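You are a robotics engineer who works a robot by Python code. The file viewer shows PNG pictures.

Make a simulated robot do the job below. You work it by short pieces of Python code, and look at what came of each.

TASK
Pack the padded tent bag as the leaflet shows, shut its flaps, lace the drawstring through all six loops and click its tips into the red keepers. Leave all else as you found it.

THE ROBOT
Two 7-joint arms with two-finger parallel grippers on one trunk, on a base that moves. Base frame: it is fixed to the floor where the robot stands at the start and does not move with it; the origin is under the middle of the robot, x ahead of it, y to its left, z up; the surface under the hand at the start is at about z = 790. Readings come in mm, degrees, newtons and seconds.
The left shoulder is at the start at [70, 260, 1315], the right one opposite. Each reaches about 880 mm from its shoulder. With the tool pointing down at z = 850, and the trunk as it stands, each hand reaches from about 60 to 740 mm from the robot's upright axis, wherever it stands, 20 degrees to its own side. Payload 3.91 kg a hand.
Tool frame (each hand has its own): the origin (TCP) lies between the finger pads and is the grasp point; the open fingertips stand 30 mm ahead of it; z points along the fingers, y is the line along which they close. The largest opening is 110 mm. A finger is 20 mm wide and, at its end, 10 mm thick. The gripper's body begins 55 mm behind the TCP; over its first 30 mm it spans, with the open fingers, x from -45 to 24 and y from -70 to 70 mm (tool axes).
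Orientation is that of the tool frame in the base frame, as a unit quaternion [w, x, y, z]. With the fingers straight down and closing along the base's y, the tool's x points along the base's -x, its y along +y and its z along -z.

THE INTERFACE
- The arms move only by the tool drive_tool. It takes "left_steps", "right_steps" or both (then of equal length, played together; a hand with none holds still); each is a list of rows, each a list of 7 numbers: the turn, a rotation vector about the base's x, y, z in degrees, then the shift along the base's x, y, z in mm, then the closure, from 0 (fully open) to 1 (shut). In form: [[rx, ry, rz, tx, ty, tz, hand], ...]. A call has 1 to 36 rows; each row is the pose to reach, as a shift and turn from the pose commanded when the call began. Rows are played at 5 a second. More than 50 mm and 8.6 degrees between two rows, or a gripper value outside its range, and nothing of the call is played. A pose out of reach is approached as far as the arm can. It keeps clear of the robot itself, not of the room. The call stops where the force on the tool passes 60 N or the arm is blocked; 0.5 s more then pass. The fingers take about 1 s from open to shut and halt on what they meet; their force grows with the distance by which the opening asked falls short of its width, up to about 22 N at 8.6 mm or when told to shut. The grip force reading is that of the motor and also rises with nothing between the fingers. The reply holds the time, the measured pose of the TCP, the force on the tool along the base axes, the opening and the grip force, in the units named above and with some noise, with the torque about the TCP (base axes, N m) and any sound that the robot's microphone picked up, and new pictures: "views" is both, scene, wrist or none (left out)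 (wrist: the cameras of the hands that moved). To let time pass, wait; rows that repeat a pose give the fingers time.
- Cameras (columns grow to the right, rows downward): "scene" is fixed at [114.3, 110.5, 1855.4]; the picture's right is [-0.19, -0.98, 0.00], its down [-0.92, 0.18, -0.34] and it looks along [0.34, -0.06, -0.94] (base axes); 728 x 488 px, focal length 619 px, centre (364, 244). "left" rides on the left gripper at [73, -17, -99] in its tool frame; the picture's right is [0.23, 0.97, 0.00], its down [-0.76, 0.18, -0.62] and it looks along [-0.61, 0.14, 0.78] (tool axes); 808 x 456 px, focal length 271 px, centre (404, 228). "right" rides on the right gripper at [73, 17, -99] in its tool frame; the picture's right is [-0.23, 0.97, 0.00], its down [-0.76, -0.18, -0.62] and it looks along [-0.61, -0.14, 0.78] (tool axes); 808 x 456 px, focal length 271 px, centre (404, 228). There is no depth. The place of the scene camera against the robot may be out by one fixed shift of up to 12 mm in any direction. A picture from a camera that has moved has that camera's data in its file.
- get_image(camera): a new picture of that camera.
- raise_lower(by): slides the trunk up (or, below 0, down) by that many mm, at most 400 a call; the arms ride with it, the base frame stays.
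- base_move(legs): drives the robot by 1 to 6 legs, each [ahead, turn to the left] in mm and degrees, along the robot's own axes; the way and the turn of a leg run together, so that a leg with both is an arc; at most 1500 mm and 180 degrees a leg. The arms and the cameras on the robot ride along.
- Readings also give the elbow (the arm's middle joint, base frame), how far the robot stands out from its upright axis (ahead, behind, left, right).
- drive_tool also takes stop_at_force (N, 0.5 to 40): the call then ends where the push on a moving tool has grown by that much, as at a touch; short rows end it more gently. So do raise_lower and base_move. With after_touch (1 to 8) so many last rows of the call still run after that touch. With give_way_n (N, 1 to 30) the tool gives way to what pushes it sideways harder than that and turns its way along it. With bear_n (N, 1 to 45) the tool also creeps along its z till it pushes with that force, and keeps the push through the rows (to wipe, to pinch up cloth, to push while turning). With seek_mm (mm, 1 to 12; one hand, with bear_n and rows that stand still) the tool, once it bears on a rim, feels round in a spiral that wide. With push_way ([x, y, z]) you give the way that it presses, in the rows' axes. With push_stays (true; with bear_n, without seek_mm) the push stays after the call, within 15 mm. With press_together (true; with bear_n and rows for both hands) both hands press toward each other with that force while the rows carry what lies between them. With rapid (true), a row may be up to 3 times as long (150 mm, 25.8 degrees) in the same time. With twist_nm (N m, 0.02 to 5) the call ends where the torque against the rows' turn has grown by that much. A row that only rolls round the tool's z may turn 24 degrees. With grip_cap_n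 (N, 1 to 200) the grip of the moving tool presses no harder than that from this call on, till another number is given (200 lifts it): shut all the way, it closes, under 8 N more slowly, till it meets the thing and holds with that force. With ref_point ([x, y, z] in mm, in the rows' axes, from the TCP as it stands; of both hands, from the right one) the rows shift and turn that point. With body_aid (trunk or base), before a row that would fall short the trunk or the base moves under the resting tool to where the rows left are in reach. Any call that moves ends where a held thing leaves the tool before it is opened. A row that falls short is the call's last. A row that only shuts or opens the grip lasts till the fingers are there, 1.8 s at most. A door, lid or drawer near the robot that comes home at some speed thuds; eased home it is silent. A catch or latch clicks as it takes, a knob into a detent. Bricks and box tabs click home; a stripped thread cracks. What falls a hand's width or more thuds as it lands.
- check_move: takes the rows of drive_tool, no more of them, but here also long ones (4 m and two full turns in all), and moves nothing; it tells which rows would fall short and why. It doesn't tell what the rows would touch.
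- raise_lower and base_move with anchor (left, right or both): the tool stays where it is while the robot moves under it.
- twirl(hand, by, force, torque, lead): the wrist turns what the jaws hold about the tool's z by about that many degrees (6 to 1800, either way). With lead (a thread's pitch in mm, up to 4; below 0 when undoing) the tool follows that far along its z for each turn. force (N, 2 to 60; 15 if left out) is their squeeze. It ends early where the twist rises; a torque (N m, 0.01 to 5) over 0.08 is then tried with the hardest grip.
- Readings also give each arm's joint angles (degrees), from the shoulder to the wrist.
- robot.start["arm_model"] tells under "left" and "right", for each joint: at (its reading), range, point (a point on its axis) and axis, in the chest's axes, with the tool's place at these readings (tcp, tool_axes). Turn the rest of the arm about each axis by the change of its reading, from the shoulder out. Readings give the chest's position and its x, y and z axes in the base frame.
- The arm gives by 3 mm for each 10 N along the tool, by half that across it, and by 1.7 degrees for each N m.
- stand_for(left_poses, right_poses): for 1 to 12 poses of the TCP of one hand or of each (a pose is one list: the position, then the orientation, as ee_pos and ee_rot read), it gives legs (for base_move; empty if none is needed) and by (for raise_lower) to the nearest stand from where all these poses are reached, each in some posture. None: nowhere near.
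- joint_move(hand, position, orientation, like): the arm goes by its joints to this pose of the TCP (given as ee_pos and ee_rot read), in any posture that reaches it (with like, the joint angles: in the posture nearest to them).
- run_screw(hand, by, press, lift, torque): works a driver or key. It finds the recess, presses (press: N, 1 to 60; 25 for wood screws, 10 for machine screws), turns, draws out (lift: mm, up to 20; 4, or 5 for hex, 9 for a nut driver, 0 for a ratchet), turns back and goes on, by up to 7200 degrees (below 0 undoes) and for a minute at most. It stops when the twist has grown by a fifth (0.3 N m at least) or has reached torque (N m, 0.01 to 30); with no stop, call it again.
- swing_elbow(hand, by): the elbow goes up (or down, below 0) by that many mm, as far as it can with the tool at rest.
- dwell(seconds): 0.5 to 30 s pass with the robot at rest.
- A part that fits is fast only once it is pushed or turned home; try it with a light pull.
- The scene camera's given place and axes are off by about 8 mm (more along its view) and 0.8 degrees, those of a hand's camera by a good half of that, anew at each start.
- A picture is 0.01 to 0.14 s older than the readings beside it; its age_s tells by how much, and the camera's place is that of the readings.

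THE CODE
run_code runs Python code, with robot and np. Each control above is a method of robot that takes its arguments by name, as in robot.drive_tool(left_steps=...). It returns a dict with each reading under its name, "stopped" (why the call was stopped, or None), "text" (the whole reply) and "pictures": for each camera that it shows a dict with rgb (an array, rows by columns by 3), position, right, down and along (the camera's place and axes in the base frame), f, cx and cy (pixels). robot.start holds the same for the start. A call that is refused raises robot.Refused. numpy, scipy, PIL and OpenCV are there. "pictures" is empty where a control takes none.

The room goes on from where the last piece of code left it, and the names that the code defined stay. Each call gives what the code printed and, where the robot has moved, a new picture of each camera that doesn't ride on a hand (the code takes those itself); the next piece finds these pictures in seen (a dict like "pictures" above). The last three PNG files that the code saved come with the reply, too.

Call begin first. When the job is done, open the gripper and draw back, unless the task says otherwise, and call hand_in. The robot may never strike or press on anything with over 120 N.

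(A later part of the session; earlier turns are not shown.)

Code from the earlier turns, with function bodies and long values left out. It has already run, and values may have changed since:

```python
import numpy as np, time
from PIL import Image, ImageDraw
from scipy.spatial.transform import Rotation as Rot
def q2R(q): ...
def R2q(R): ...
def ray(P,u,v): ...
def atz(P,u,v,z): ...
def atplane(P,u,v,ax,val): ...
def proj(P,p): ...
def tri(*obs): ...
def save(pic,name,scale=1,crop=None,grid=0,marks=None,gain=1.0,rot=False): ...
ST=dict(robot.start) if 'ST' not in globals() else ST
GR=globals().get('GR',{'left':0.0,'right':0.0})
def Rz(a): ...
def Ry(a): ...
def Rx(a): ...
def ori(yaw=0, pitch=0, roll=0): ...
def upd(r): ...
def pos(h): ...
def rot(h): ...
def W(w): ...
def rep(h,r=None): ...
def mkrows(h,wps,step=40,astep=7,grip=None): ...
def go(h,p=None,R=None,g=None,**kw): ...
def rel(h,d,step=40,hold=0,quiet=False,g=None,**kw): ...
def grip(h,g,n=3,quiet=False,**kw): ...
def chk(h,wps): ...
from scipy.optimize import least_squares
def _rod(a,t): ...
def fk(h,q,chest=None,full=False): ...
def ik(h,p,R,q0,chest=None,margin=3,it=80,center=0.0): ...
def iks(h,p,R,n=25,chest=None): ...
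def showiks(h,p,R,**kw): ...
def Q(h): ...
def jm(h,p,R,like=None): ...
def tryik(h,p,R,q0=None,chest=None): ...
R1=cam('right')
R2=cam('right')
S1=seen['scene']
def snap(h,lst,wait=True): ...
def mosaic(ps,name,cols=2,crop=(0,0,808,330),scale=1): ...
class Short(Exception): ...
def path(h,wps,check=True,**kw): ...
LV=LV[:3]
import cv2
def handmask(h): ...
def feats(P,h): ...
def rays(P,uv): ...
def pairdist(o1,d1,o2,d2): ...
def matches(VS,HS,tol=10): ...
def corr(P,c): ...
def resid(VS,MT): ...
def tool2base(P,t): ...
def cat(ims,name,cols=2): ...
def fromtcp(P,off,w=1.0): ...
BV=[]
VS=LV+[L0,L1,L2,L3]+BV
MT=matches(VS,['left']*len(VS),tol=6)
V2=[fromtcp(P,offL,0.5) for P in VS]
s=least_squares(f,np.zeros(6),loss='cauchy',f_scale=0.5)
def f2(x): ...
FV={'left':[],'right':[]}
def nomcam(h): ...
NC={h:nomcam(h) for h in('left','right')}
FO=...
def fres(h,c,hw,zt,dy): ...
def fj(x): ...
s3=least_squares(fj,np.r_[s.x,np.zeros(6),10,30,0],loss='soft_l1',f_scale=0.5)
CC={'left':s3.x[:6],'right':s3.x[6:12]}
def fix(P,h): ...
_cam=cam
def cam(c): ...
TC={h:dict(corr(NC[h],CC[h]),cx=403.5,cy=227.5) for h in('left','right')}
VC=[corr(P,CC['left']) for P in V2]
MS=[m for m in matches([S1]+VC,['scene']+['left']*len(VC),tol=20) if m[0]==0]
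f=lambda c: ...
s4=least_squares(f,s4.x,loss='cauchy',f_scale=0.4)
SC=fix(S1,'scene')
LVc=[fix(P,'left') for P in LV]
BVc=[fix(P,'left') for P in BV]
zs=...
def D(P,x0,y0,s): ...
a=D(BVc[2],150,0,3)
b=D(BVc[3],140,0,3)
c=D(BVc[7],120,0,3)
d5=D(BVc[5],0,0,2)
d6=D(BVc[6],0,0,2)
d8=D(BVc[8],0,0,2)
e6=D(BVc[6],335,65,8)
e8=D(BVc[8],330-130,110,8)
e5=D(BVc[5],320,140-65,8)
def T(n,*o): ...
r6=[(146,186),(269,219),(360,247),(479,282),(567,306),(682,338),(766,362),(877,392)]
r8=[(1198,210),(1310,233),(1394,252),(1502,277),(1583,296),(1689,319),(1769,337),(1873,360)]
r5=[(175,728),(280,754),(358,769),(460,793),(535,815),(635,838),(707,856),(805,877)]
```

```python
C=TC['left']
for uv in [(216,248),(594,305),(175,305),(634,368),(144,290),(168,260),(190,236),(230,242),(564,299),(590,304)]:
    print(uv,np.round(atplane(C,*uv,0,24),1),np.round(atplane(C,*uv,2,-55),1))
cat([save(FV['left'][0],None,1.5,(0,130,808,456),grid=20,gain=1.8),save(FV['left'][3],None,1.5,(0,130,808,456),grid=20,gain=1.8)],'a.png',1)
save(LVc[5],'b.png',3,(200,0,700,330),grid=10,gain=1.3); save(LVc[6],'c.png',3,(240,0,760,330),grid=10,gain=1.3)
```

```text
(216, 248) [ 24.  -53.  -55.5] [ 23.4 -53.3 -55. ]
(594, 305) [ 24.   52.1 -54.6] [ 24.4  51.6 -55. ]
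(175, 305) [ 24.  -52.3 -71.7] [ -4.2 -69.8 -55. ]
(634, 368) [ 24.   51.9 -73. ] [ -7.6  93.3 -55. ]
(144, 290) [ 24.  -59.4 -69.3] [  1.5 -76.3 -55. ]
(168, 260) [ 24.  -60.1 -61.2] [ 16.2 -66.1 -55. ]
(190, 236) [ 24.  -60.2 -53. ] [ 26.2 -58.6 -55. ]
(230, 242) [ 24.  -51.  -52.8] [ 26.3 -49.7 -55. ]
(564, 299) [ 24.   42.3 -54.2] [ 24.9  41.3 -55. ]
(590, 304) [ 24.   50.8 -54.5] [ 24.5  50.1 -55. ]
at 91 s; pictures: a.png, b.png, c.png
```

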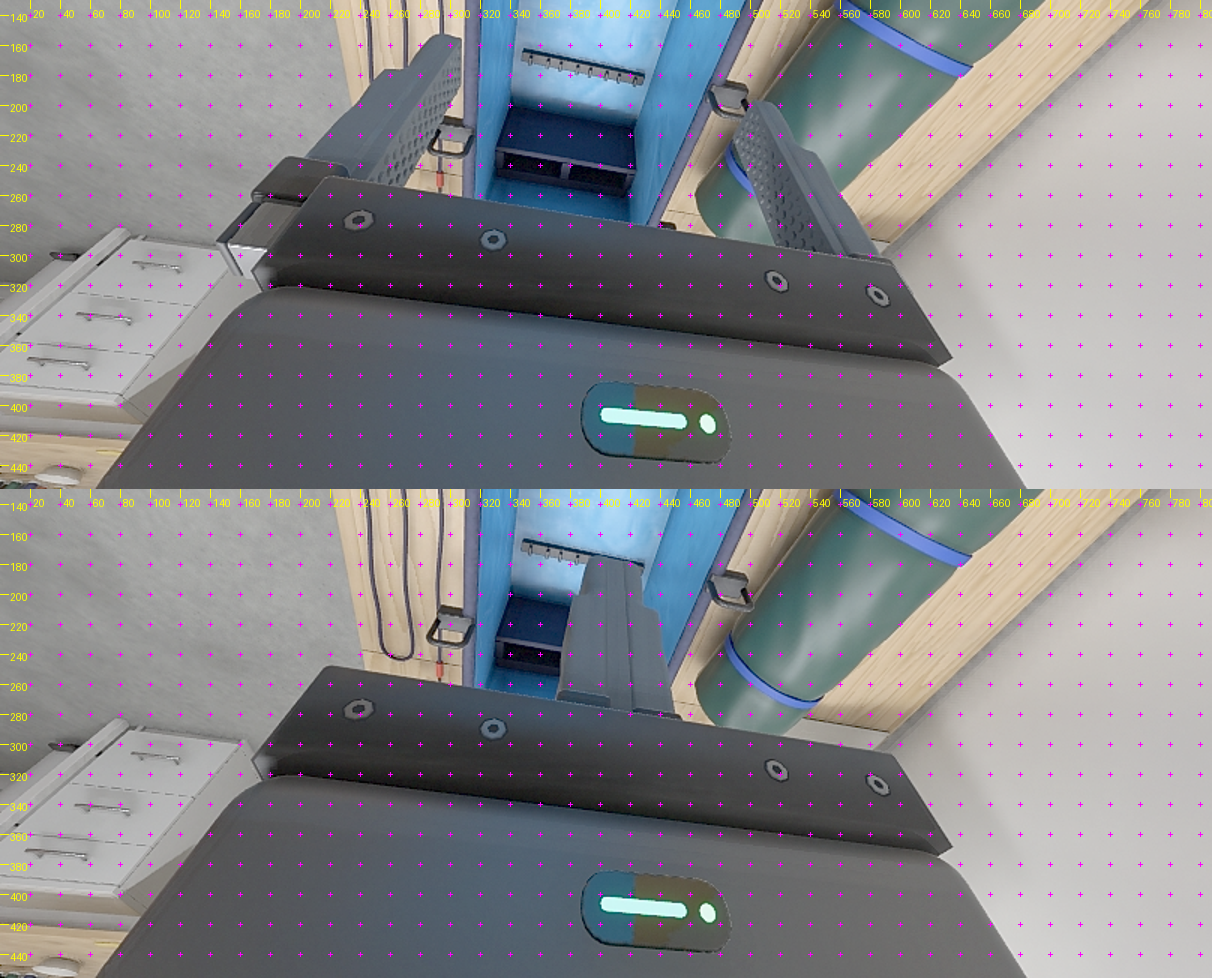

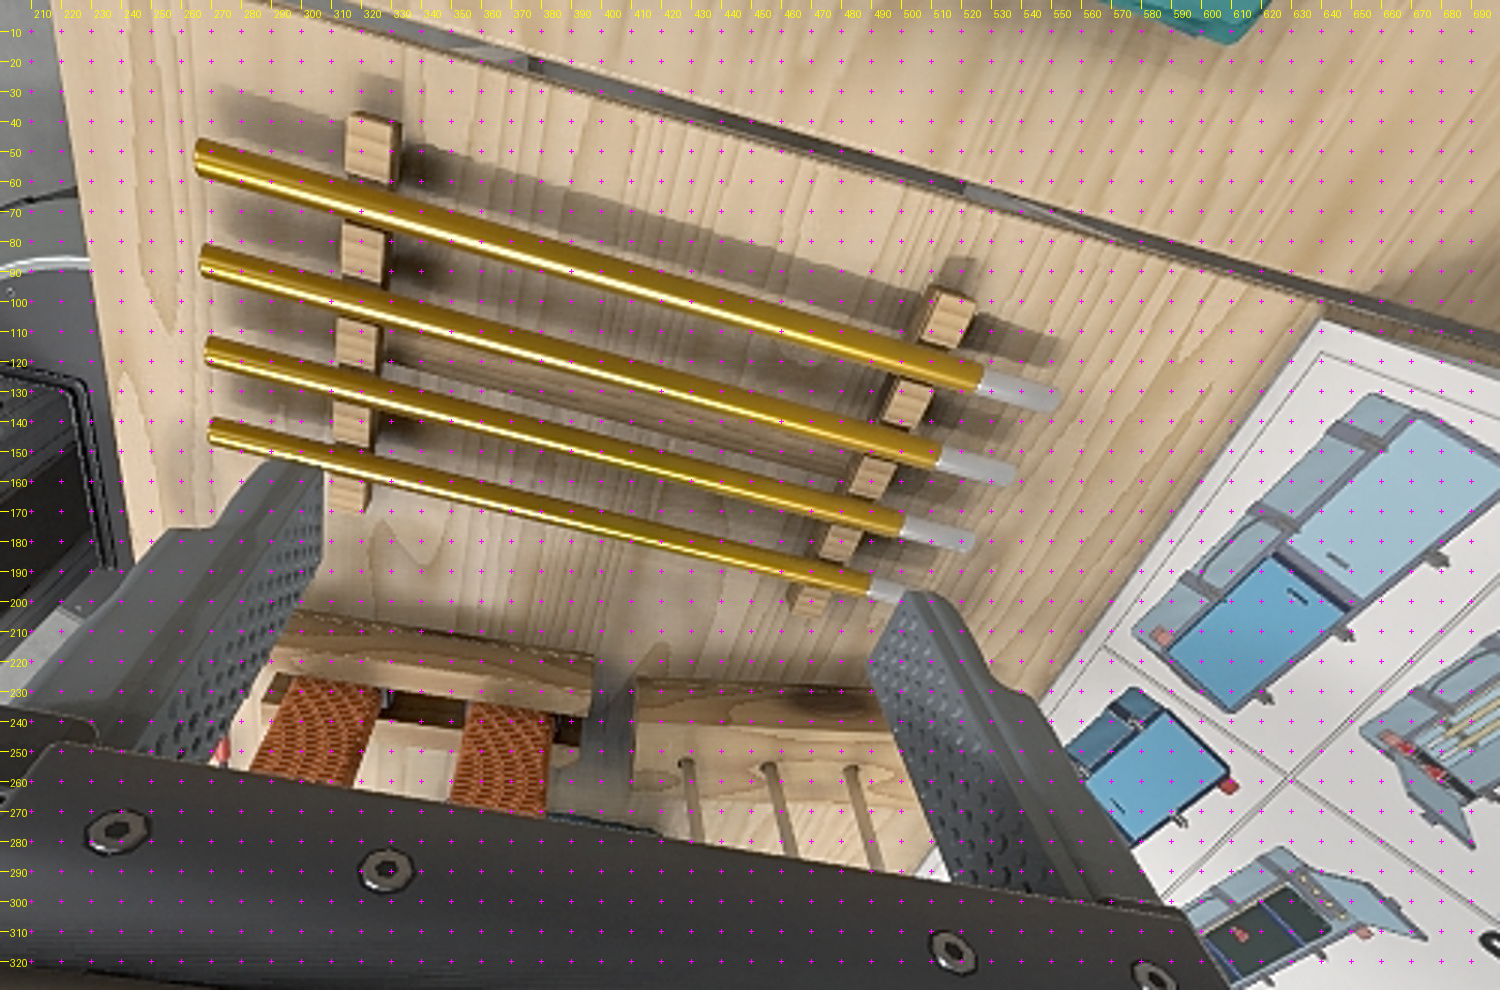

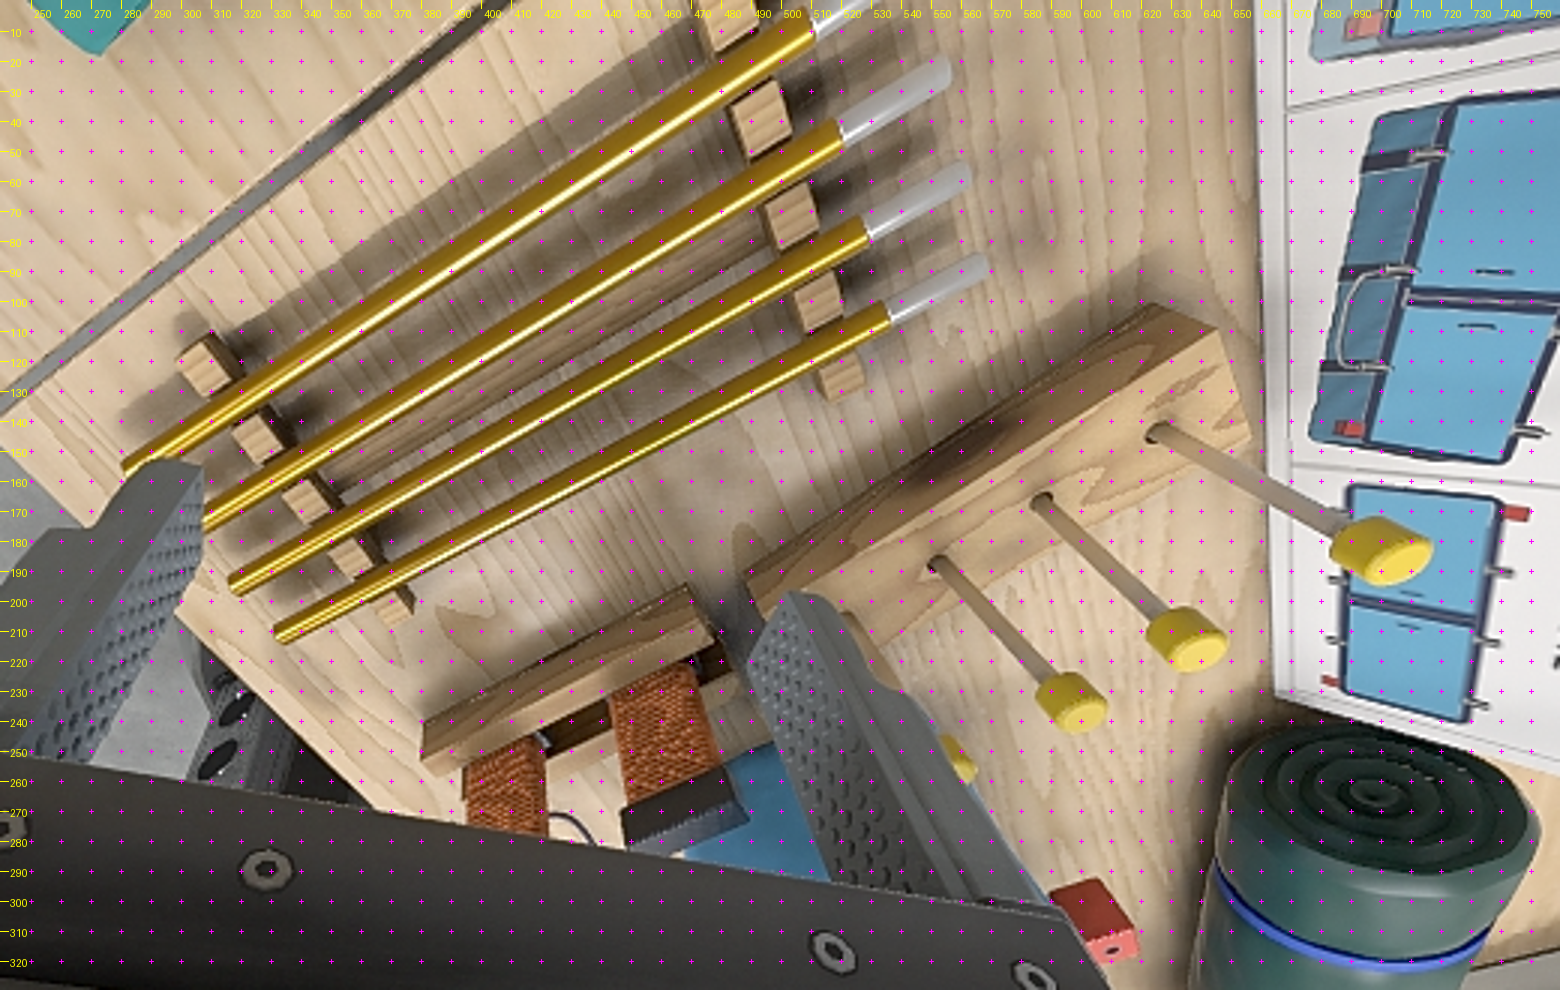

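```python
for nm,dd,pts in [('v5',d5,[(595,200),(563,200),(1045,200),(1074,200)]),('v6',d6,[(597,200),(567,200),(1037,200),(1066,200)]),('v8',d8,[(596,200),(564,200),(1035,200),(1064,200)])]:
    print(nm,[np.round(atz(*dd(*p),932),1) for p in pts])
for nm,dd,pts in [('v5',d5,[(677,200),(925,200)]),('v6',d6,[(674,200),(922,200)]),('v8',d8,[(677,200),(923,200)])]:
    print(nm,[np.round(atz(*dd(*p),799),1) for p in pts])
p5=D(LVc[5],200,0,3); p6=D(LVc[6],240,0,3)
T('p1 near',p5(198,157),p6(124,466)); T('p1 joint',p5(981,378),p6(812,24))
T('p2 joint',p5(937,456),p6(840,132)); T('p2 tip',p5(1013,475),p6(948,68))
T('p3 near',p5(207,351),p6(232,586));T('p3 joint',p5(902,526),p6(866,227)); T('p3 tip',p5(973,543),p6(970,171))
T('p4 near',p5(210,430),p6(277,634));T('p4 joint',p5(868,586),p6(888,312))
for p in [(198,157),(202,260),(207,351),(210,430),(981,378),(937,456),(902,526),(868,586),(1057,400),(1013,475),(973,543)]: print(np.round(atz(*p5(*p),826),1))
print('dia',np.linalg.norm(atz(*p5(600,257),826)-atz(*p5(592,290),826)))
T('peg hole2',p5(769,768),p6(938,564)); T('peg hole3',p5(851,771),p6(1042,501))
def blobs(P,lo,hi,minA=15,mask=None):
    hsv=cv2.cvtColor(P['rgb'],cv2.COLOR_RGB2HSV); m=cv2.inRange(hsv,np.array(lo),np.array(hi))
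    n,lab,st,ce=cv2.connectedComponentsWithStats(m)
    return [(np.round(ce[i],1),st[i]) for i in range(1,n) if st[i,4]>=minA]
for k in (0,1,3,6,7,8):
    print(k,[(tuple(c),s[4]) for c,s in blobs(LVc[k],(24,150,120),(32,255,255),60) if s[4]>0.5*s[2]*s[3]])
```

```text
v5 [array([526.6, -26.6, 932. ]), array([534.8, -24.3, 932. ]), array([410.9, -57.9, 932. ]), array([403.4, -59.9, 932. ])]
v6 [array([ 526.8, -145.7,  932. ]), array([ 534.7, -143.5,  932. ]), array([ 410.7, -177.3,  932. ]), array([ 403. , -179.3,  932. ])]
v8 [array([408. , -70.2, 932. ]), array([399.6, -72.1, 932. ]), array([523.4, -43.4, 932. ]), array([531. , -41.6, 932. ])]
v5 [array([526.1,   5.8, 799. ]), array([407.8, -26.3, 799. ])]
v6 [array([ 527.8, -112.8,  799. ]), array([ 407.9, -145.4,  799. ])]
v8 [array([ 406.4, -102.8,  799. ]), array([525.8, -75.1, 799. ])]
p1 near [304.2 452.3 811.1] [1.0, 1.0]
p1 joint [569.1 443.6 809.9] [0.9, 0.9]
p2 joint [568.6 413.3 807.6] [0.3, 0.3]
p2 tip [599.1 413.2 810.2] [0.8, 0.8]
p3 near [301.  391.4 808.8] [0.2, 0.2]
p3 joint [567.3 384.4 810.4] [0.1, 0.1]
p3 tip [599.3 382.9 809.1] [0.6, 0.6]
p4 near [299.1 361.2 806.6] [0.1, 0.1]
p4 joint [567.2 353.7 807.3] [0.1, 0.1]
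[309.8 454.2 826. ]
[308.7 426.3 826. ]
[308.1 398.3 826. ]
[307.1 370.6 826. ]
[561.2 447.9 826. ]
[559.6 419.4 826. ]
[559.6 391.  826. ]
[558.1 363.6 826. ]
[590.1 447.  826. ]
[589.7 419.  826. ]
[589.2 390.5 826. ]
dia 9.74565599390047
peg hole2 [554.1 258.8 826.1] [0.3, 0.3]
peg hole3 [593.8 264.5 824.4] [0.2, 0.2]
0 [((np.float64(226.5), np.float64(116.7)), np.int32(163)), ((np.float64(240.1), np.float64(154.7)), np.int32(142))]
1 [((np.float64(125.9), np.float64(29.1)), np.int32(676)), ((np.float64(102.0), np.float64(81.2)), np.int32(566))]
3 [((np.float64(189.2), np.float64(141.5)), np.int32(215)), ((np.float64(208.2), np.float64(180.8)), np.int32(219))]
6 [((np.float64(703.5), np.float64(186.7)), np.int32(234)), ((np.float64(638.3), np.float64(216.2)), np.int32(129))]
7 []
8 [((np.float64(709.2), np.float64(11.6)), np.int32(383))]
at 91 s; pictures: none, as the robot has not moved
```

```python
T('F3 outer top',a(1386,226),c(1567,243)); T('F3 inner top',a(1343,296),c(1505,341))
T('F2 inner top',a(912,183),c(940,195),b(673,148)); T('F2 outer top',a(940,85),c(968,60),b(618,65))
T('F1 outer top',b(265,366),(SC,357,185)); print(atz(*b(265,366),960),atz(*b(320,425),960))
T('N1 outer top',a(238,539),c(124,631)); print(atz(*a(228,497),960),atz(*c(102,582),960))
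T('N2 outer top',a(607,610),c(590,712),b(795,686)); T('N3 outer top',a(935,674),b(1142,515))
print('flapL',tri((SC,257,252),(BVc[0],324,182),(BVc[1],90,154)),tri((SC,245,167),(fix(R2,'right'),29,116)))
print('flapR',tri((SC,617,186),(BVc[1],621,257)),tri((SC,592,107),(BVc[1],738,146)))
go('left',(470,-20,1200),ori(-90),quiet=True)
go('left',(450,0,1250),ori(-90,45),quiet=True)
grip('right',1,quiet=True)
P=cam('left'); save(P,'a.png',2,(0,0,808,330),rot=True,gain=1.5); HV=P
```

```text
F3 outer top [ 548.6 -172.6  960.4] [0.1, 0.1]
F3 inner top [ 533.  -166.5  969.6] [0.2, 0.2]
F2 inner top [529.9 -60.9 952.7] [1.0, 1.2, 0.3]
F2 outer top [548.9 -60.2 951.8] [1.1, 1.0, 1.6]
F1 outer top [547.6  57.3 948.4] [1.0, 1.0]
[547.62440403  49.91102456 960.        ] [530.82758203  50.9161042  960.        ]
N1 outer top [385.5 118.5 948. ] [0.6, 0.6]
[408.66070987 112.31964322 960.        ] [410.38022269 107.88385652 960.        ]
N2 outer top [386.7  -2.1 949.9] [1.1, 1.1, 0.3]
N3 outer top [ 386.2 -120.6  949.1] [0.5, 0.5]
flapL (array([ 404. ,  209.5, 1103.2]), [0.7, 0.7, 0.4]) (array([ 525.6,  210.2, 1110.1]), [0.7, 0.7])
flapR (array([ 405.8, -271.5, 1105.9]), [1.5, 1.5]) (array([ 527. , -275.1, 1106.1]), [0.0, 0.0])
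at 96 s; pictures: scene, a.png
```

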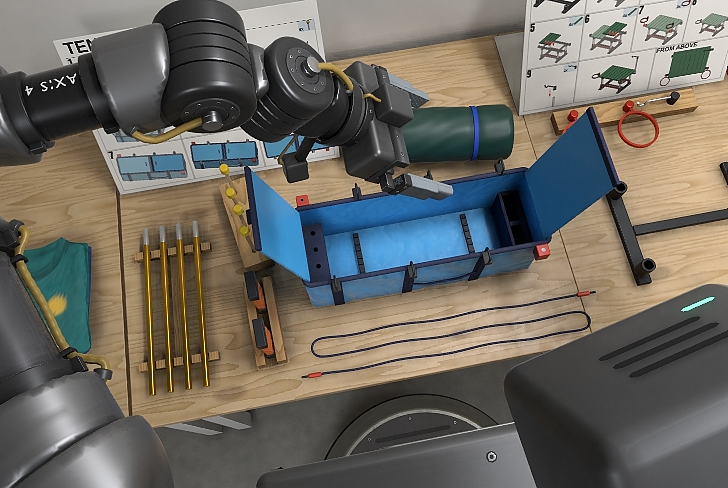

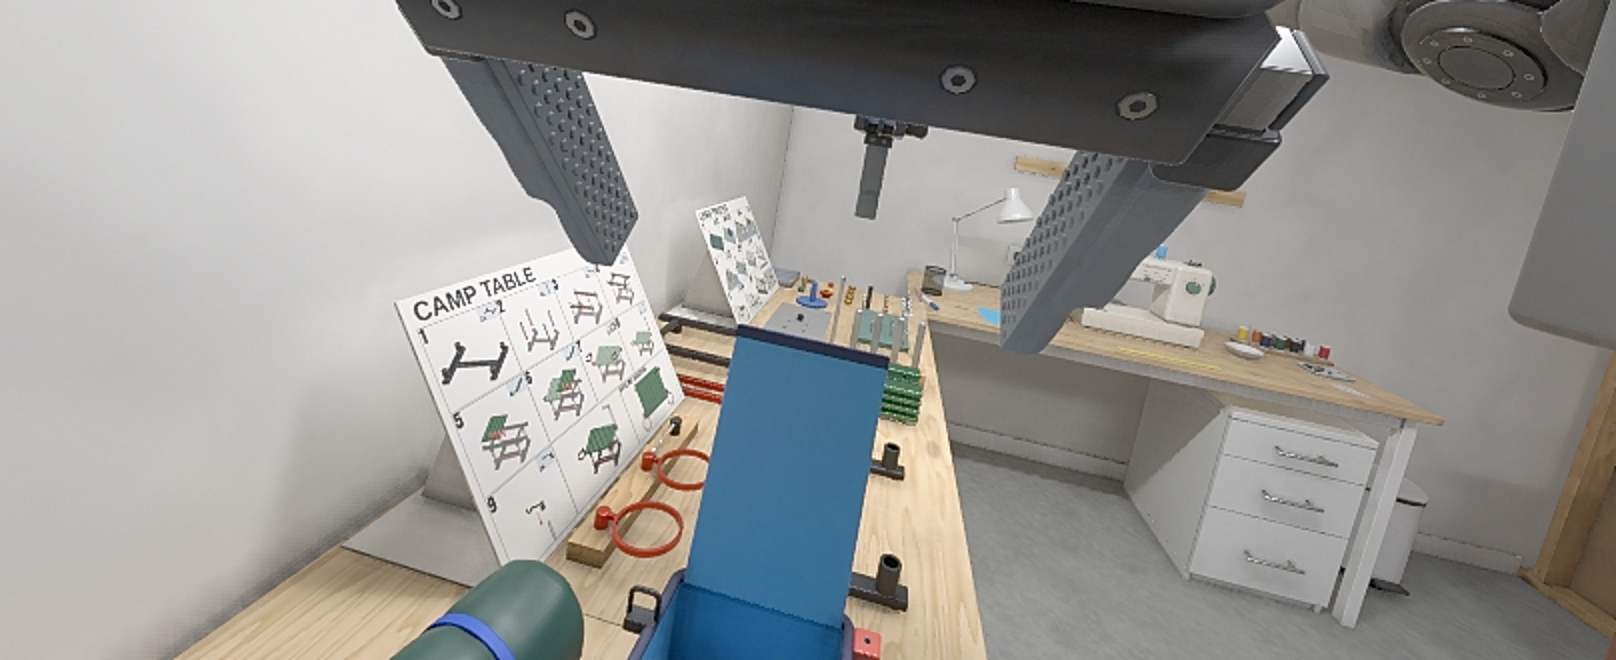

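```python
go('left',(450,-20,1260),ori(-90,65),quiet=True)
P1=cam('left'); P1['rp']=pos('right'); P1['rR']=rot('right')
go('right',(450,-260,1200),ori(-90),quiet=True)
P2=cam('left'); P2['rp']=pos('right'); P2['rR']=rot('right')
def ortho(P,o,ex,ey,w,h,s=4,gain=1.8,grid=10):
    X,Y=np.meshgrid(np.arange(w[0],w[1],1/s),np.arange(h[0],h[1],1/s))
    p=np.array(o)[None,None]+X[...,None]*np.array(ex)+Y[...,None]*np.array(ey)-P['position']
    z=p@P['along']; u=P['cx']+P['f']*(p@P['right'])/z; v=P['cy']+P['f']*(p@P['down'])/z
    u[z<1]=-10
    a=cv2.remap(P['rgb'],u.astype(np.float32),v.astype(np.float32),cv2.INTER_CUBIC)
    im=Image.fromarray((255*(a/255.)**(1/gain)).astype(np.uint8)); d=ImageDraw.Draw(im)
    if grid:
        xs=range(int(np.ceil(w[0]/grid))*grid,int(w[1]),grid); ys=range(int(np.ceil(h[0]/grid))*grid,int(h[1]),grid)
        for x in xs:
            d.text(((x-w[0])*s-8,0),str(x),fill=(255,255,0))
            for y in ys:
                X_,Y_=(x-w[0])*s,(y-h[0])*s; d.line([(X_-2,Y_),(X_+2,Y_)],fill=(255,0,255)); d.line([(X_,Y_-2),(X_,Y_+2)],fill=(255,0,255))
        for y in ys: d.text((0,(y-h[0])*s-5),str(y),fill=(255,255,0))
    return im
Rm=P2['rR'].as_matrix(); Rm1=P1['rR'].as_matrix()
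cat([ortho(P2,P2['rp']+20*Rm[:,0],Rm[:,1],Rm[:,2],(-90,90),(-210,40)),ortho(P1,P1['rp']-30*Rm1[:,1],Rm1[:,0],Rm1[:,2],(-80,110),(-210,40))],'a.png')
```

```text
at 101 s; pictures: scene, a.png
```

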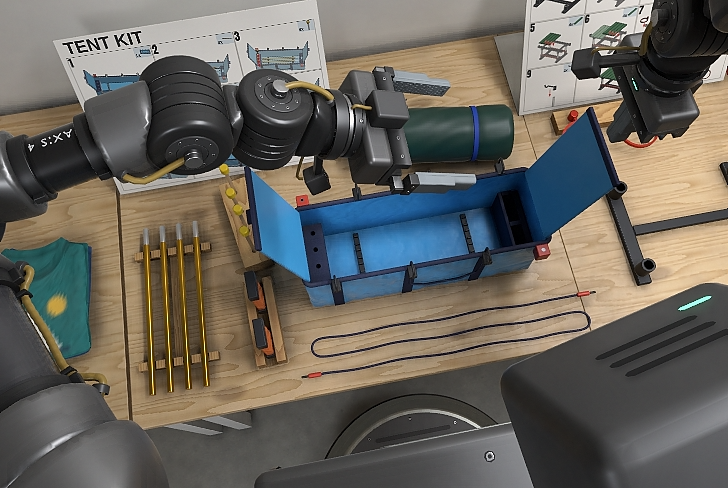

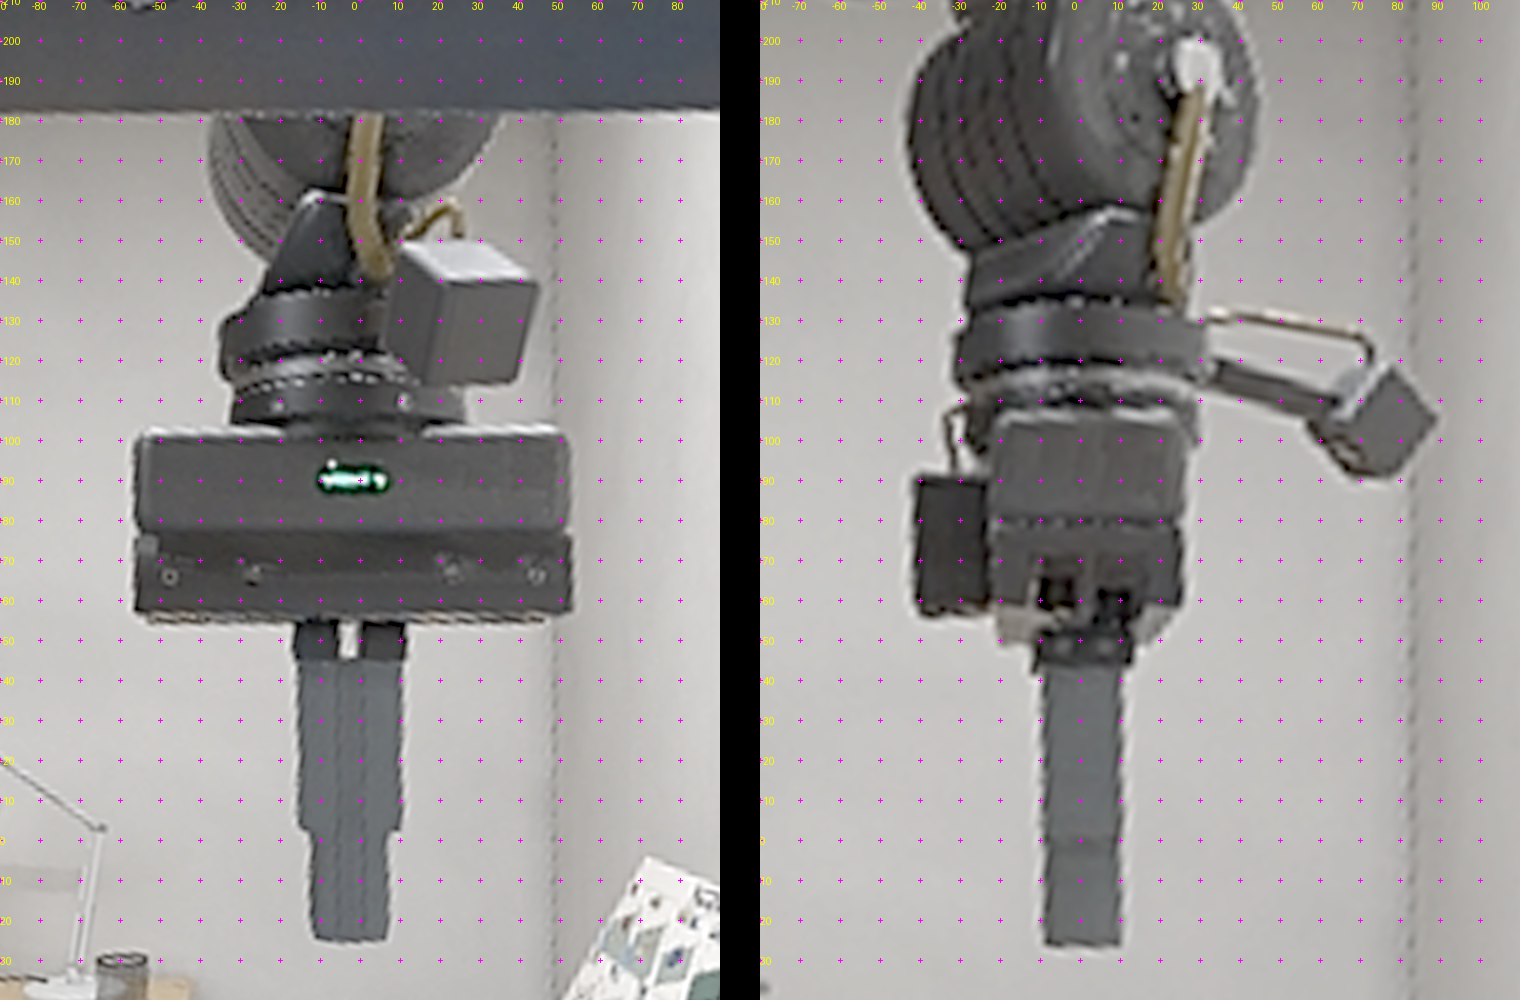

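```python
go('right',(450,-430,1225),ori(180),g=0,quiet=True)
path('left',[((460,-20,1220),ori(-90),1.0),((467,-31,1100),ori(180)),((467,-31,1050),ori(90)),((467,-31,905),ori(90))],quiet=True)
def meanF(h,t=0.6):
    upd(robot.dwell(seconds=t)); return np.array(ST[h+'_ft_force'])
def est(h):
    P=_cam(h); pc=P['position']-rot(h).apply(NC[h]['position']); return (pc+pos(h))/2
print(meanF('left'),est('left'))
P=cam('left'); save(P,'a.png',2,gain=1.5)
r=rel('left',(0,0,-45),step=3,stop_at_force=2)
print(meanF('left'),est('left'),Q('left'),ST['left_elbow'])
P=cam('left'); save(P,'b.png',2,gain=1.5)
```

```text
[0.9 0.1 1. ] [467.7701951  -30.78941471 905.84413151]
left pos [468.1 -30.5 860.5] z [ 0.001  0.004 -1.   ] y [-1.     0.    -0.001] F [0.3, -0.2, -0.3] M [0.0, 0.01, -0.02] w 0.1 g 17.5 | stop: None
   > left joints allow a turn about the tool's z of: [80.0, -310.0]
[ 0.2 -0.1  0.9] [466.4201951  -30.78941471 861.34413151] [  65.6  -12.9 -120.    53.7  -57.1   -6.1 -108.7] [390.8, 152.9, 1255.7]
at 117 s; pictures: scene, a.png, b.png
```

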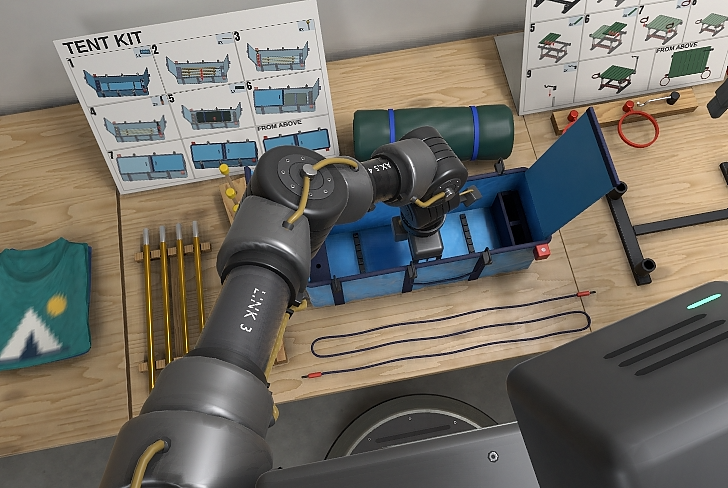

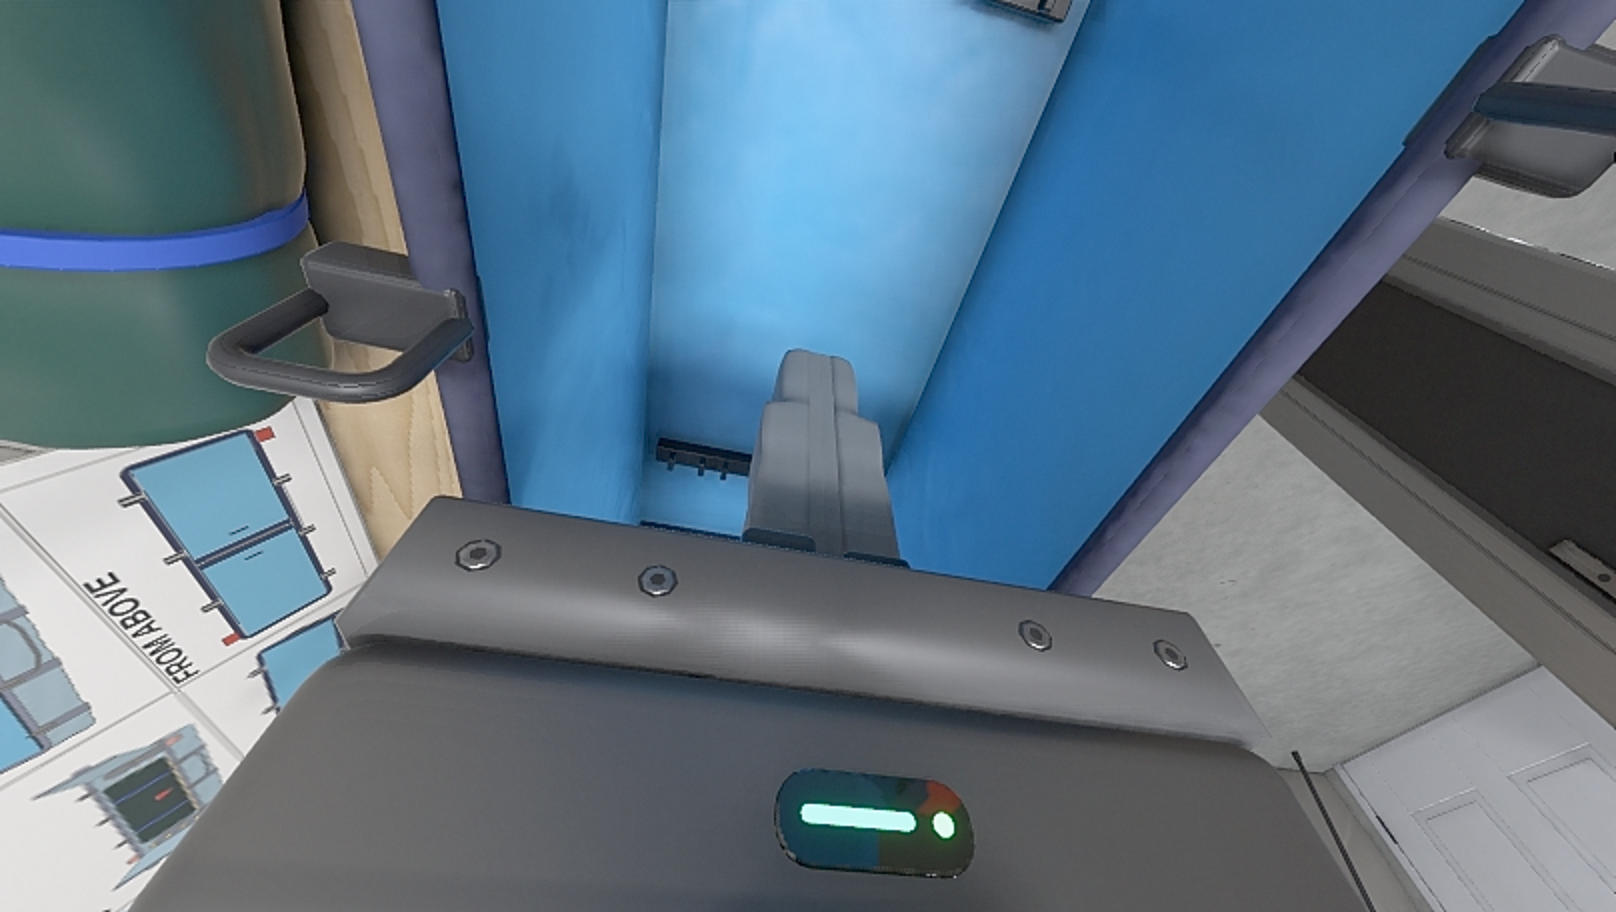

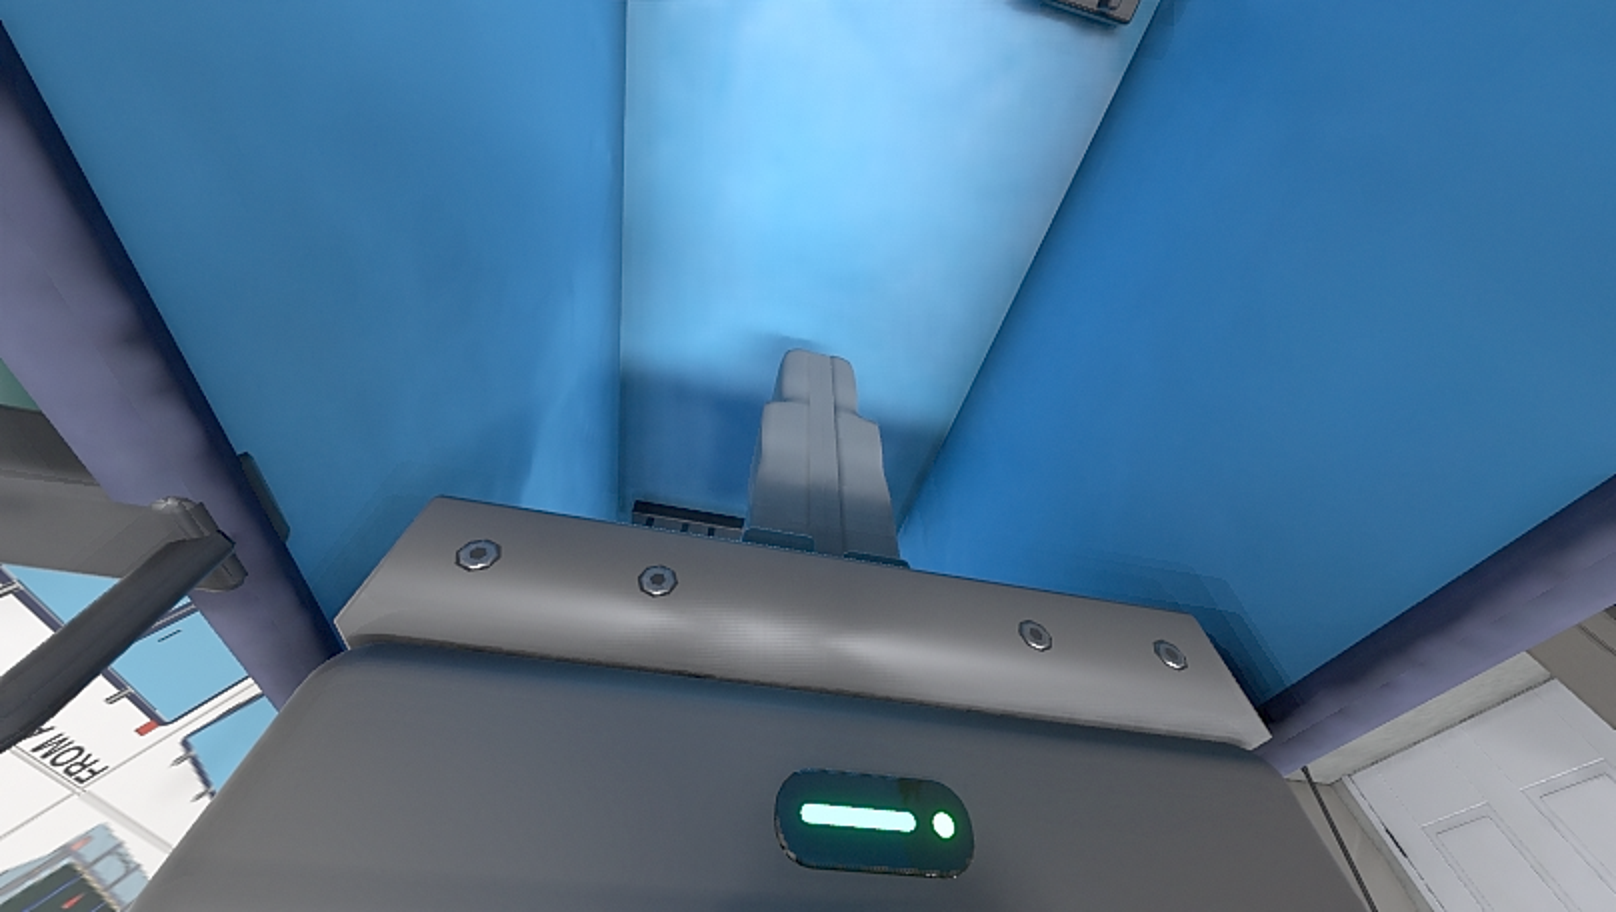

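```python
Pin=P
r=rel('left',(10,0,0),step=0.4,stop_at_force=1.5); print(meanF('left'),est('left'))
go('left',(467,-31,860),ori(90),quiet=True); print(est('left'))
r=rel('left',(-10,0,0),step=0.4,stop_at_force=1.5); print(meanF('left'),est('left'))
go('left',(467,-31,860),ori(90),quiet=True); print(est('left'))
```

```text
left pos [474.2 -31.4 860.7] z [ 0.001  0.001 -1.   ] y [-1.     0.    -0.001] F [-1.3, -0.3, -0.8] M [-0.03, -0.03, -0.03] w 0.1 g 17.5 | stop: stopped in row 19 (left hand): the force on the tool changed by as much as was asked; the commanded pose now lies on the row's line, as far along as the tool got
   > left joints allow a turn about the tool's z of: [80.0, -320.0]
   > stopped in row 19 (left hand): the force on the tool changed by as much as was asked; the commanded pose now lies on the row's line, as far along as the tool got
[-0.9  0.3 -0.2] [473.9202688  -31.1797312  861.08991551]
[467.4702688  -30.6797312  859.93991551]
left pos [463.5 -29.7 859.3] z [ 0.001  0.004 -1.   ] y [-1.     0.    -0.001] F [0.8, -0.5, -0.2] M [0.02, 0.04, -0.02] w 0.1 g 17.4 | stop: stopped in row 15 (left hand): the force on the tool changed by as much as was asked; the commanded pose now lies on the row's line, as far along as the tool got
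   > left joints allow a turn about the tool's z of: [80.0, -310.0]
   > stopped in row 15 (left hand): the force on the tool changed by as much as was asked; the commanded pose now lies on the row's line, as far along as the tool got
[ 0.6  0.6 -0.4] [462.4201951  -29.23941471 860.84413151]
[465.96692949 -32.18547962 861.03265443]
at 127 s; pictures: scene
```

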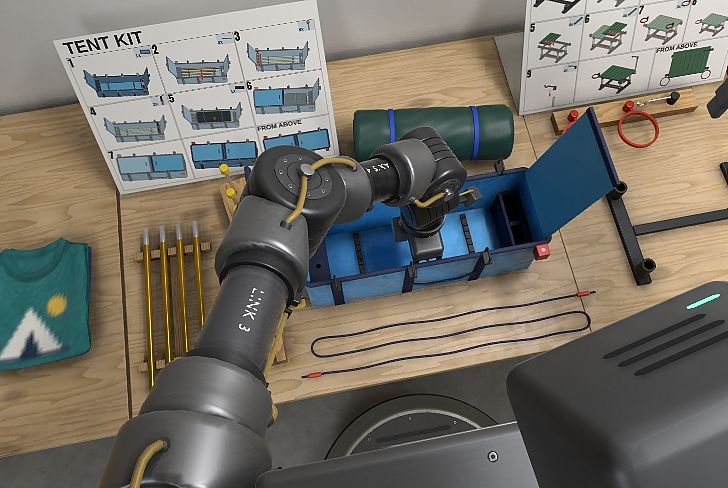

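```python
lib4=r'''
CMD={h:[pos(h),rot(h),1] for h in('left','right')}
def cp(h): return CMD[h][0].copy()
def cR(h): return CMD[h][1]
def resetcmd(h): CMD[h]=[pos(h),rot(h),1]
def _track(h,row,r,kw):
    p,R,n=CMD[h]; p=p+np.array(row[3:6]); R=Rot.from_rotvec(np.radians(row[:3]))*R
    if r['stopped'] or any(k in kw for k in('bear_n','give_way_n','seek_mm','ref_point')) or 'short' in r['text']:
        resetcmd(h); F=np.array(ST[h+'_ft_force']); 
        if np.linalg.norm(F)>3: CMD[h][0]=CMD[h][0]-F*0.2
        return
    F=np.linalg.norm(ST[h+'_ft_force'])
    if F>4: CMD[h]=[p,R,n]; return
    e=pos(h)-p
    if np.linalg.norm(e)>5: resetcmd(h); return
    if np.abs(row[:6]).max()>0 or n==1:
        n=min(n+1,6); CMD[h]=[p+e/n,Rot.from_rotvec((rot(h)*R.inv()).as_rotvec()/n)*R,n]
def drive(rows,quiet=True,**kw):
    r=upd(robot.drive_tool(**{h+'_steps':v for h,v in rows.items()},**kw))
    for h,v in rows.items(): GR[h]=v[-1][6]; _track(h,v[-1],r,kw)
    return r
def mkrows(h,wps,step=40,astep=7,grip=None):
    p0=cp(h);R0=cR(h); p=p0;R=R0; g=GR[h] if grip is None else grip; rows=[]
    for wp in wps:
        p1=p if wp[0] is None else np.array(wp[0],float); R1=R if (len(wp)<2 or wp[1] is None) else wp[1]
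        if len(wp)>2 and wp[2] is not None: g=wp[2]
        rv=(R1*R.inv()).as_rotvec()
        n=max(1,int(np.ceil(np.linalg.norm(p1-p)/step-1e-6)),int(np.ceil(np.degrees(np.linalg.norm(rv))/astep-1e-6)))
        for i in range(1,n+1):
            Ri=Rot.from_rotvec(rv*i/n)*R; pi=p+(p1-p)*i/n
            rows.append([*map(float,np.degrees((Ri*R0.inv()).as_rotvec())),*map(float,pi-p0),float(g)])
        p=p1;R=R1
    return rows,g
def rebase(rows,l):
    l=np.array(l); Rl=Rot.from_rotvec(np.radians(l[:3]))
    return [[*map(float,np.degrees((Rot.from_rotvec(np.radians(x[:3]))*Rl.inv()).as_rotvec())),*map(float,np.array(x[3:6])-l[3:6]),x[6]] for x in rows]
def rep(h,r=None):
    import re
    R=rot(h).as_matrix()
    print(h,'pos',pos(h),'z',np.round(R[:,2],2),'F',ST[h+'_ft_force'],'w',ST[h+'_width'],'q',np.round(Q(h)).astype(int))
    if r is not None:
        for ln in r['text'].split('\n'):
            if not re.match(r'^(left_|right_|time_s|trunk travel|robot x|stands out|chest |left joints allow|right joints allow)',ln) and ln.strip(): print('   >',ln[:260])
def odd(r):
    import re
    return r['stopped'] or any((not re.match(r'^(left_|right_|time_s|trunk travel|robot x|stands out|chest |left joints allow|right joints allow)',ln)) and ln.strip() for ln in r['text'].split('\n'))
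def path(h,wps,step=40,astep=7,hold=0,quiet=True,check=True,**kw):
    if check:
        rows,g=mkrows(h,wps,1000,60)
        if len(rows)<=36:
            t=robot.check_move(**{h+'_steps':rows})['text']
            if 'every row is in reach' not in t: raise Short(t)
    rows,g=mkrows(h,wps,step,astep); rows+=[rows[-1]]*hold
    while rows:
        ch=rows[:36]; r=drive({h:ch},**kw)
        if r['stopped']: break
        rows=rebase(rows[36:],ch[-1])
    if not quiet or odd(r): rep(h,r)
    if r['stopped'] and not any(k in kw for k in('stop_at_force','seek_mm','bear_n')): raise Short('STOPPED '+str(r['stopped']))
    return r
def go(h,p=None,R=None,g=None,**kw): return path(h,[(p,R,g)],**kw)
def rel(h,d,g=None,**kw):
    kw.setdefault('check',False); return path(h,[(cp(h)+np.array(d,float),None,g)],**kw)
def grip(h,g,n=3,quiet=True,**kw):
    r=drive({h:[[0,0,0,0,0,0,float(g)]]*n},**kw)
    if not quiet or odd(r): rep(h,r)
    return ST[h+'_width']
def trunk(by):
    r=upd(robot.raise_lower(by=by)); resetcmd('left'); resetcmd('right'); print('chest',ST['chest position'],r['stopped'])
# ---- clearance model
def _box(x,y,z,st=8):
    g=[np.linspace(a,b,max(2,int(np.ceil((b-a)/st))+1)) for a,b in(x,y,z)]
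    P=np.stack(np.meshgrid(*g),-1).reshape(-1,3)
    on=np.zeros(len(P),bool)
    for i,(a,b) in enumerate((x,y,z)): on|=(P[:,i]==a)|(P[:,i]==b)
    return P[on]
def handpts(h,w):
    s=-1 if h=='left' else 1; parts={}
    f=np.vstack([_box((-10,10),(w/2,w/2+10),(0,30),5),_box((-10,10),(w/2,w/2+13),(-45,0),6),_box((-13,13),(w/2,w/2+15),(-72,-45))])
    parts['finger']=np.c_[np.vstack([f,f*[1,-1,1]]),np.zeros(2*len(f))]
    b=np.vstack([_box((-24,24),(-54,54),(-102,-55)),_box((-45,-24),(-22,22),(-92,-55))]); parts['body']=np.c_[b,np.zeros(len(b))]
    parts['wrist']=np.array([(0,0,-118,32),(0,0,-140,32),(0,0,-190,48)],float)
    parts['cam']=np.array([(76,s*19,-104,20),(55,s*13,-113,8),(40,s*9,-118,8),(60,s*14,-128,5)],float)
    return parts
def armpts(h,q):
    p,R,pts,ax=fk(h,q,None,True); t=np.linspace(0,1,9)[:,None]
    fa=pts[4]+(pts[3]-pts[4])*t; ua=pts[3]+(pts[1]-pts[3])*t
    return np.vstack([np.c_[fa,np.r_[48,np.full(7,44),60]],np.c_[ua,np.full(9,55)]])
def obox(c,half,R=None): return (np.array(c,float),np.array(half,float),np.eye(3) if R is None else R.as_matrix())
def abox(x,y,z): return obox([(a+b)/2 for a,b in(x,y,z)],[(b-a)/2 for a,b in(x,y,z)])
def sdf(P,b):
    c,hf,R=b; d=np.abs((P[:,:3]-c)@R)-hf
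    return np.linalg.norm(np.maximum(d,0),axis=1)+np.minimum(d.max(1),0)-P[:,3]
def clear(h,p,R,w,q=None,skip=(),top=3):
    out=[]; Rm=R.as_matrix(); parts={k:np.c_[v[:,:3]@Rm.T+np.array(p,float),v[:,3]] for k,v in handpts(h,w).items()}
    if q is not None: parts['arm']=armpts(h,q)
    for k,v in parts.items():
        for n,b in OBS.items():
            if n in skip: continue
            out.append((round(float(sdf(v,b).min()),1),k,n))
    out.sort(); return out[:top]
def plan(h,wps,w=None,skip=(),q0=None,p0=None,R0=None,verbose=True):
    p=cp(h) if p0 is None else np.array(p0,float); R=cR(h) if R0 is None else R0; q=Q(h) if q0 is None else q0; w=ST[h+'_width'] if w is None else w
    res=[]
    for wp in wps:
        p1=np.array(wp[0],float); R1=wp[1]; rv=(R1*R.inv()).as_rotvec()
        n=max(1,int(np.linalg.norm(p1-p)/20),int(np.degrees(np.linalg.norm(rv))/8)); worst=None; emax=0
        for i in range(1,n+1):
            Ri=Rot.from_rotvec(rv*i/n)*R; pi=p+(p1-p)*i/n
            q,e,el=ik(h,pi,Ri,q,it=30); emax=max(emax,e); c=clear(h,pi,Ri,w,q,skip)
            if worst is None or c[0][0]<worst[0][0]: worst=c
        p=p1;R=R1; res.append(worst[0][0])
        if verbose: print(np.round(p1),'ikerr',round(emax,1),np.round(q).astype(int),worst)
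    return q
'''
open('lib4.py','w').write(lib4); exec(lib4)
OBS=dict(table=abox((240,1000),(-1500,1200),(700,791)),
 wallN=abox((403,408),(-220,158),(791,932)),wallF=abox((527,532),(-220,158),(791,932)),wallL=abox((403,532),(154,159),(791,932)),wallR=abox((403,532),(-222,-217),(791,932)),
 flapL=obox((467,183,1017),(62,3,94),Rx(-16.9)),flapR=obox((467,-245.5,1017),(62,3,94),Rx(17.1)),
 tabL=obox((467,210,1072),(16,14,3),Rx(-16.9)),tabR=obox((467,-272,1072),(16,14,3),Rx(17.1)),
 keepL=abox((532,554),(138,159),(905,934)),keepR=abox((380,403),(-220,-199),(905,934)),
 leaf=obox((757,260,921),(3,215,152),Ry(29)),leaf2=obox((730,-500,921),(3,215,152),Ry(29)),
 pegs=abox((500,645),(243,280),(791,905)),winders=abox((300,440),(225,260),(791,900)),
 roll=abox((600,700),(-245,30),(791,890)),kit=abox((330,680),(-700,-370),(791,850)))
LOOPS=dict(N1=(396,119),N2=(396,-1.5),N3=(396,-121),F1=(539,58),F2=(539,-61),F3=(539,-181))
for k,(x,y) in LOOPS.items(): OBS[k]=abox((x-13,x+13),(y-3,y+3),(920,954)); OBS[k+'b']=abox((x-12,x+12),(y-7,y+7),(918,930))
wps=[((467,-31,1170),ori(90)),((450,390,1170),ori(179)),((450,388,900),ori(179))]
plan('left',wps,w=0)
```

```text
[ 467.  -31. 1170.] ikerr 0.0 [ 98  -4 -98  91 -81   8 -85] [(4.5, 'body', 'N2'), (5.7, 'body', 'wallN'), (6.4, 'body', 'F2')]
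[ 450.  390. 1170.] ikerr 0.0 [ 105   57 -109  116  -81    4  -33] [(32.2, 'finger', 'flapL'), (61.1, 'finger', 'tabL'), (117.2, 'body', 'flapL')]
[450. 388. 900.] ikerr 0.0 [  71   47 -117   90  -49  -12  -50] [(78.1, 'body', 'pegs'), (79.0, 'finger', 'table'), (92.3, 'body', 'winders')]
at 127 s; pictures: none, as the robot has not moved
```

```python
path('left',wps)
PV=[cam('left')]
go('left',(450,388,858),ori(178.4))
PV.append(cam('left'))
r=rel('left',(0,0,-20),step=0.7,stop_at_force=1.5); print('pole top',est('left')[2]-30,meanF('left'))
rel('left',(0,0,25))
go('left',(450,315,835),ori(178.4),step=20)
r=rel('left',(0,0,-20),step=0.7,stop_at_force=1.5); print('table',est('left')[2]-30,meanF('left'))
rel('left',(0,0,60))
cat([save(P,None,2,(150,0,700,330),grid=20) for P in PV],'a.png',1)
```

```text
left pos [450.5 389.1 842.1] z [ 0.  0. -1.] F [1.0, 0.4, 2.0] w 0.1 q [  66   42 -122   80  -41  -10  -53]
   > stopped in row 24 (left hand): the force on the tool changed by as much as was asked; the commanded pose now lies on the row's line, as far along as the tool got
pole top 812.9214080327613 [ 0.1 -0.2  1.1]
left pos [450.2 314.7 819.5] z [-0.01 -0.   -1.  ] F [0.2, -0.7, 0.3] w 0.1 q [  63   33 -119   78  -43  -13  -47]
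   > stopped in row 24 (left hand): the force on the tool changed by as much as was asked; the commanded pose now lies on the row's line, as far along as the tool got
table 790.0786194182056 [-0.6 -0.4  0.8]
at 150 s; pictures: scene, a.png
```

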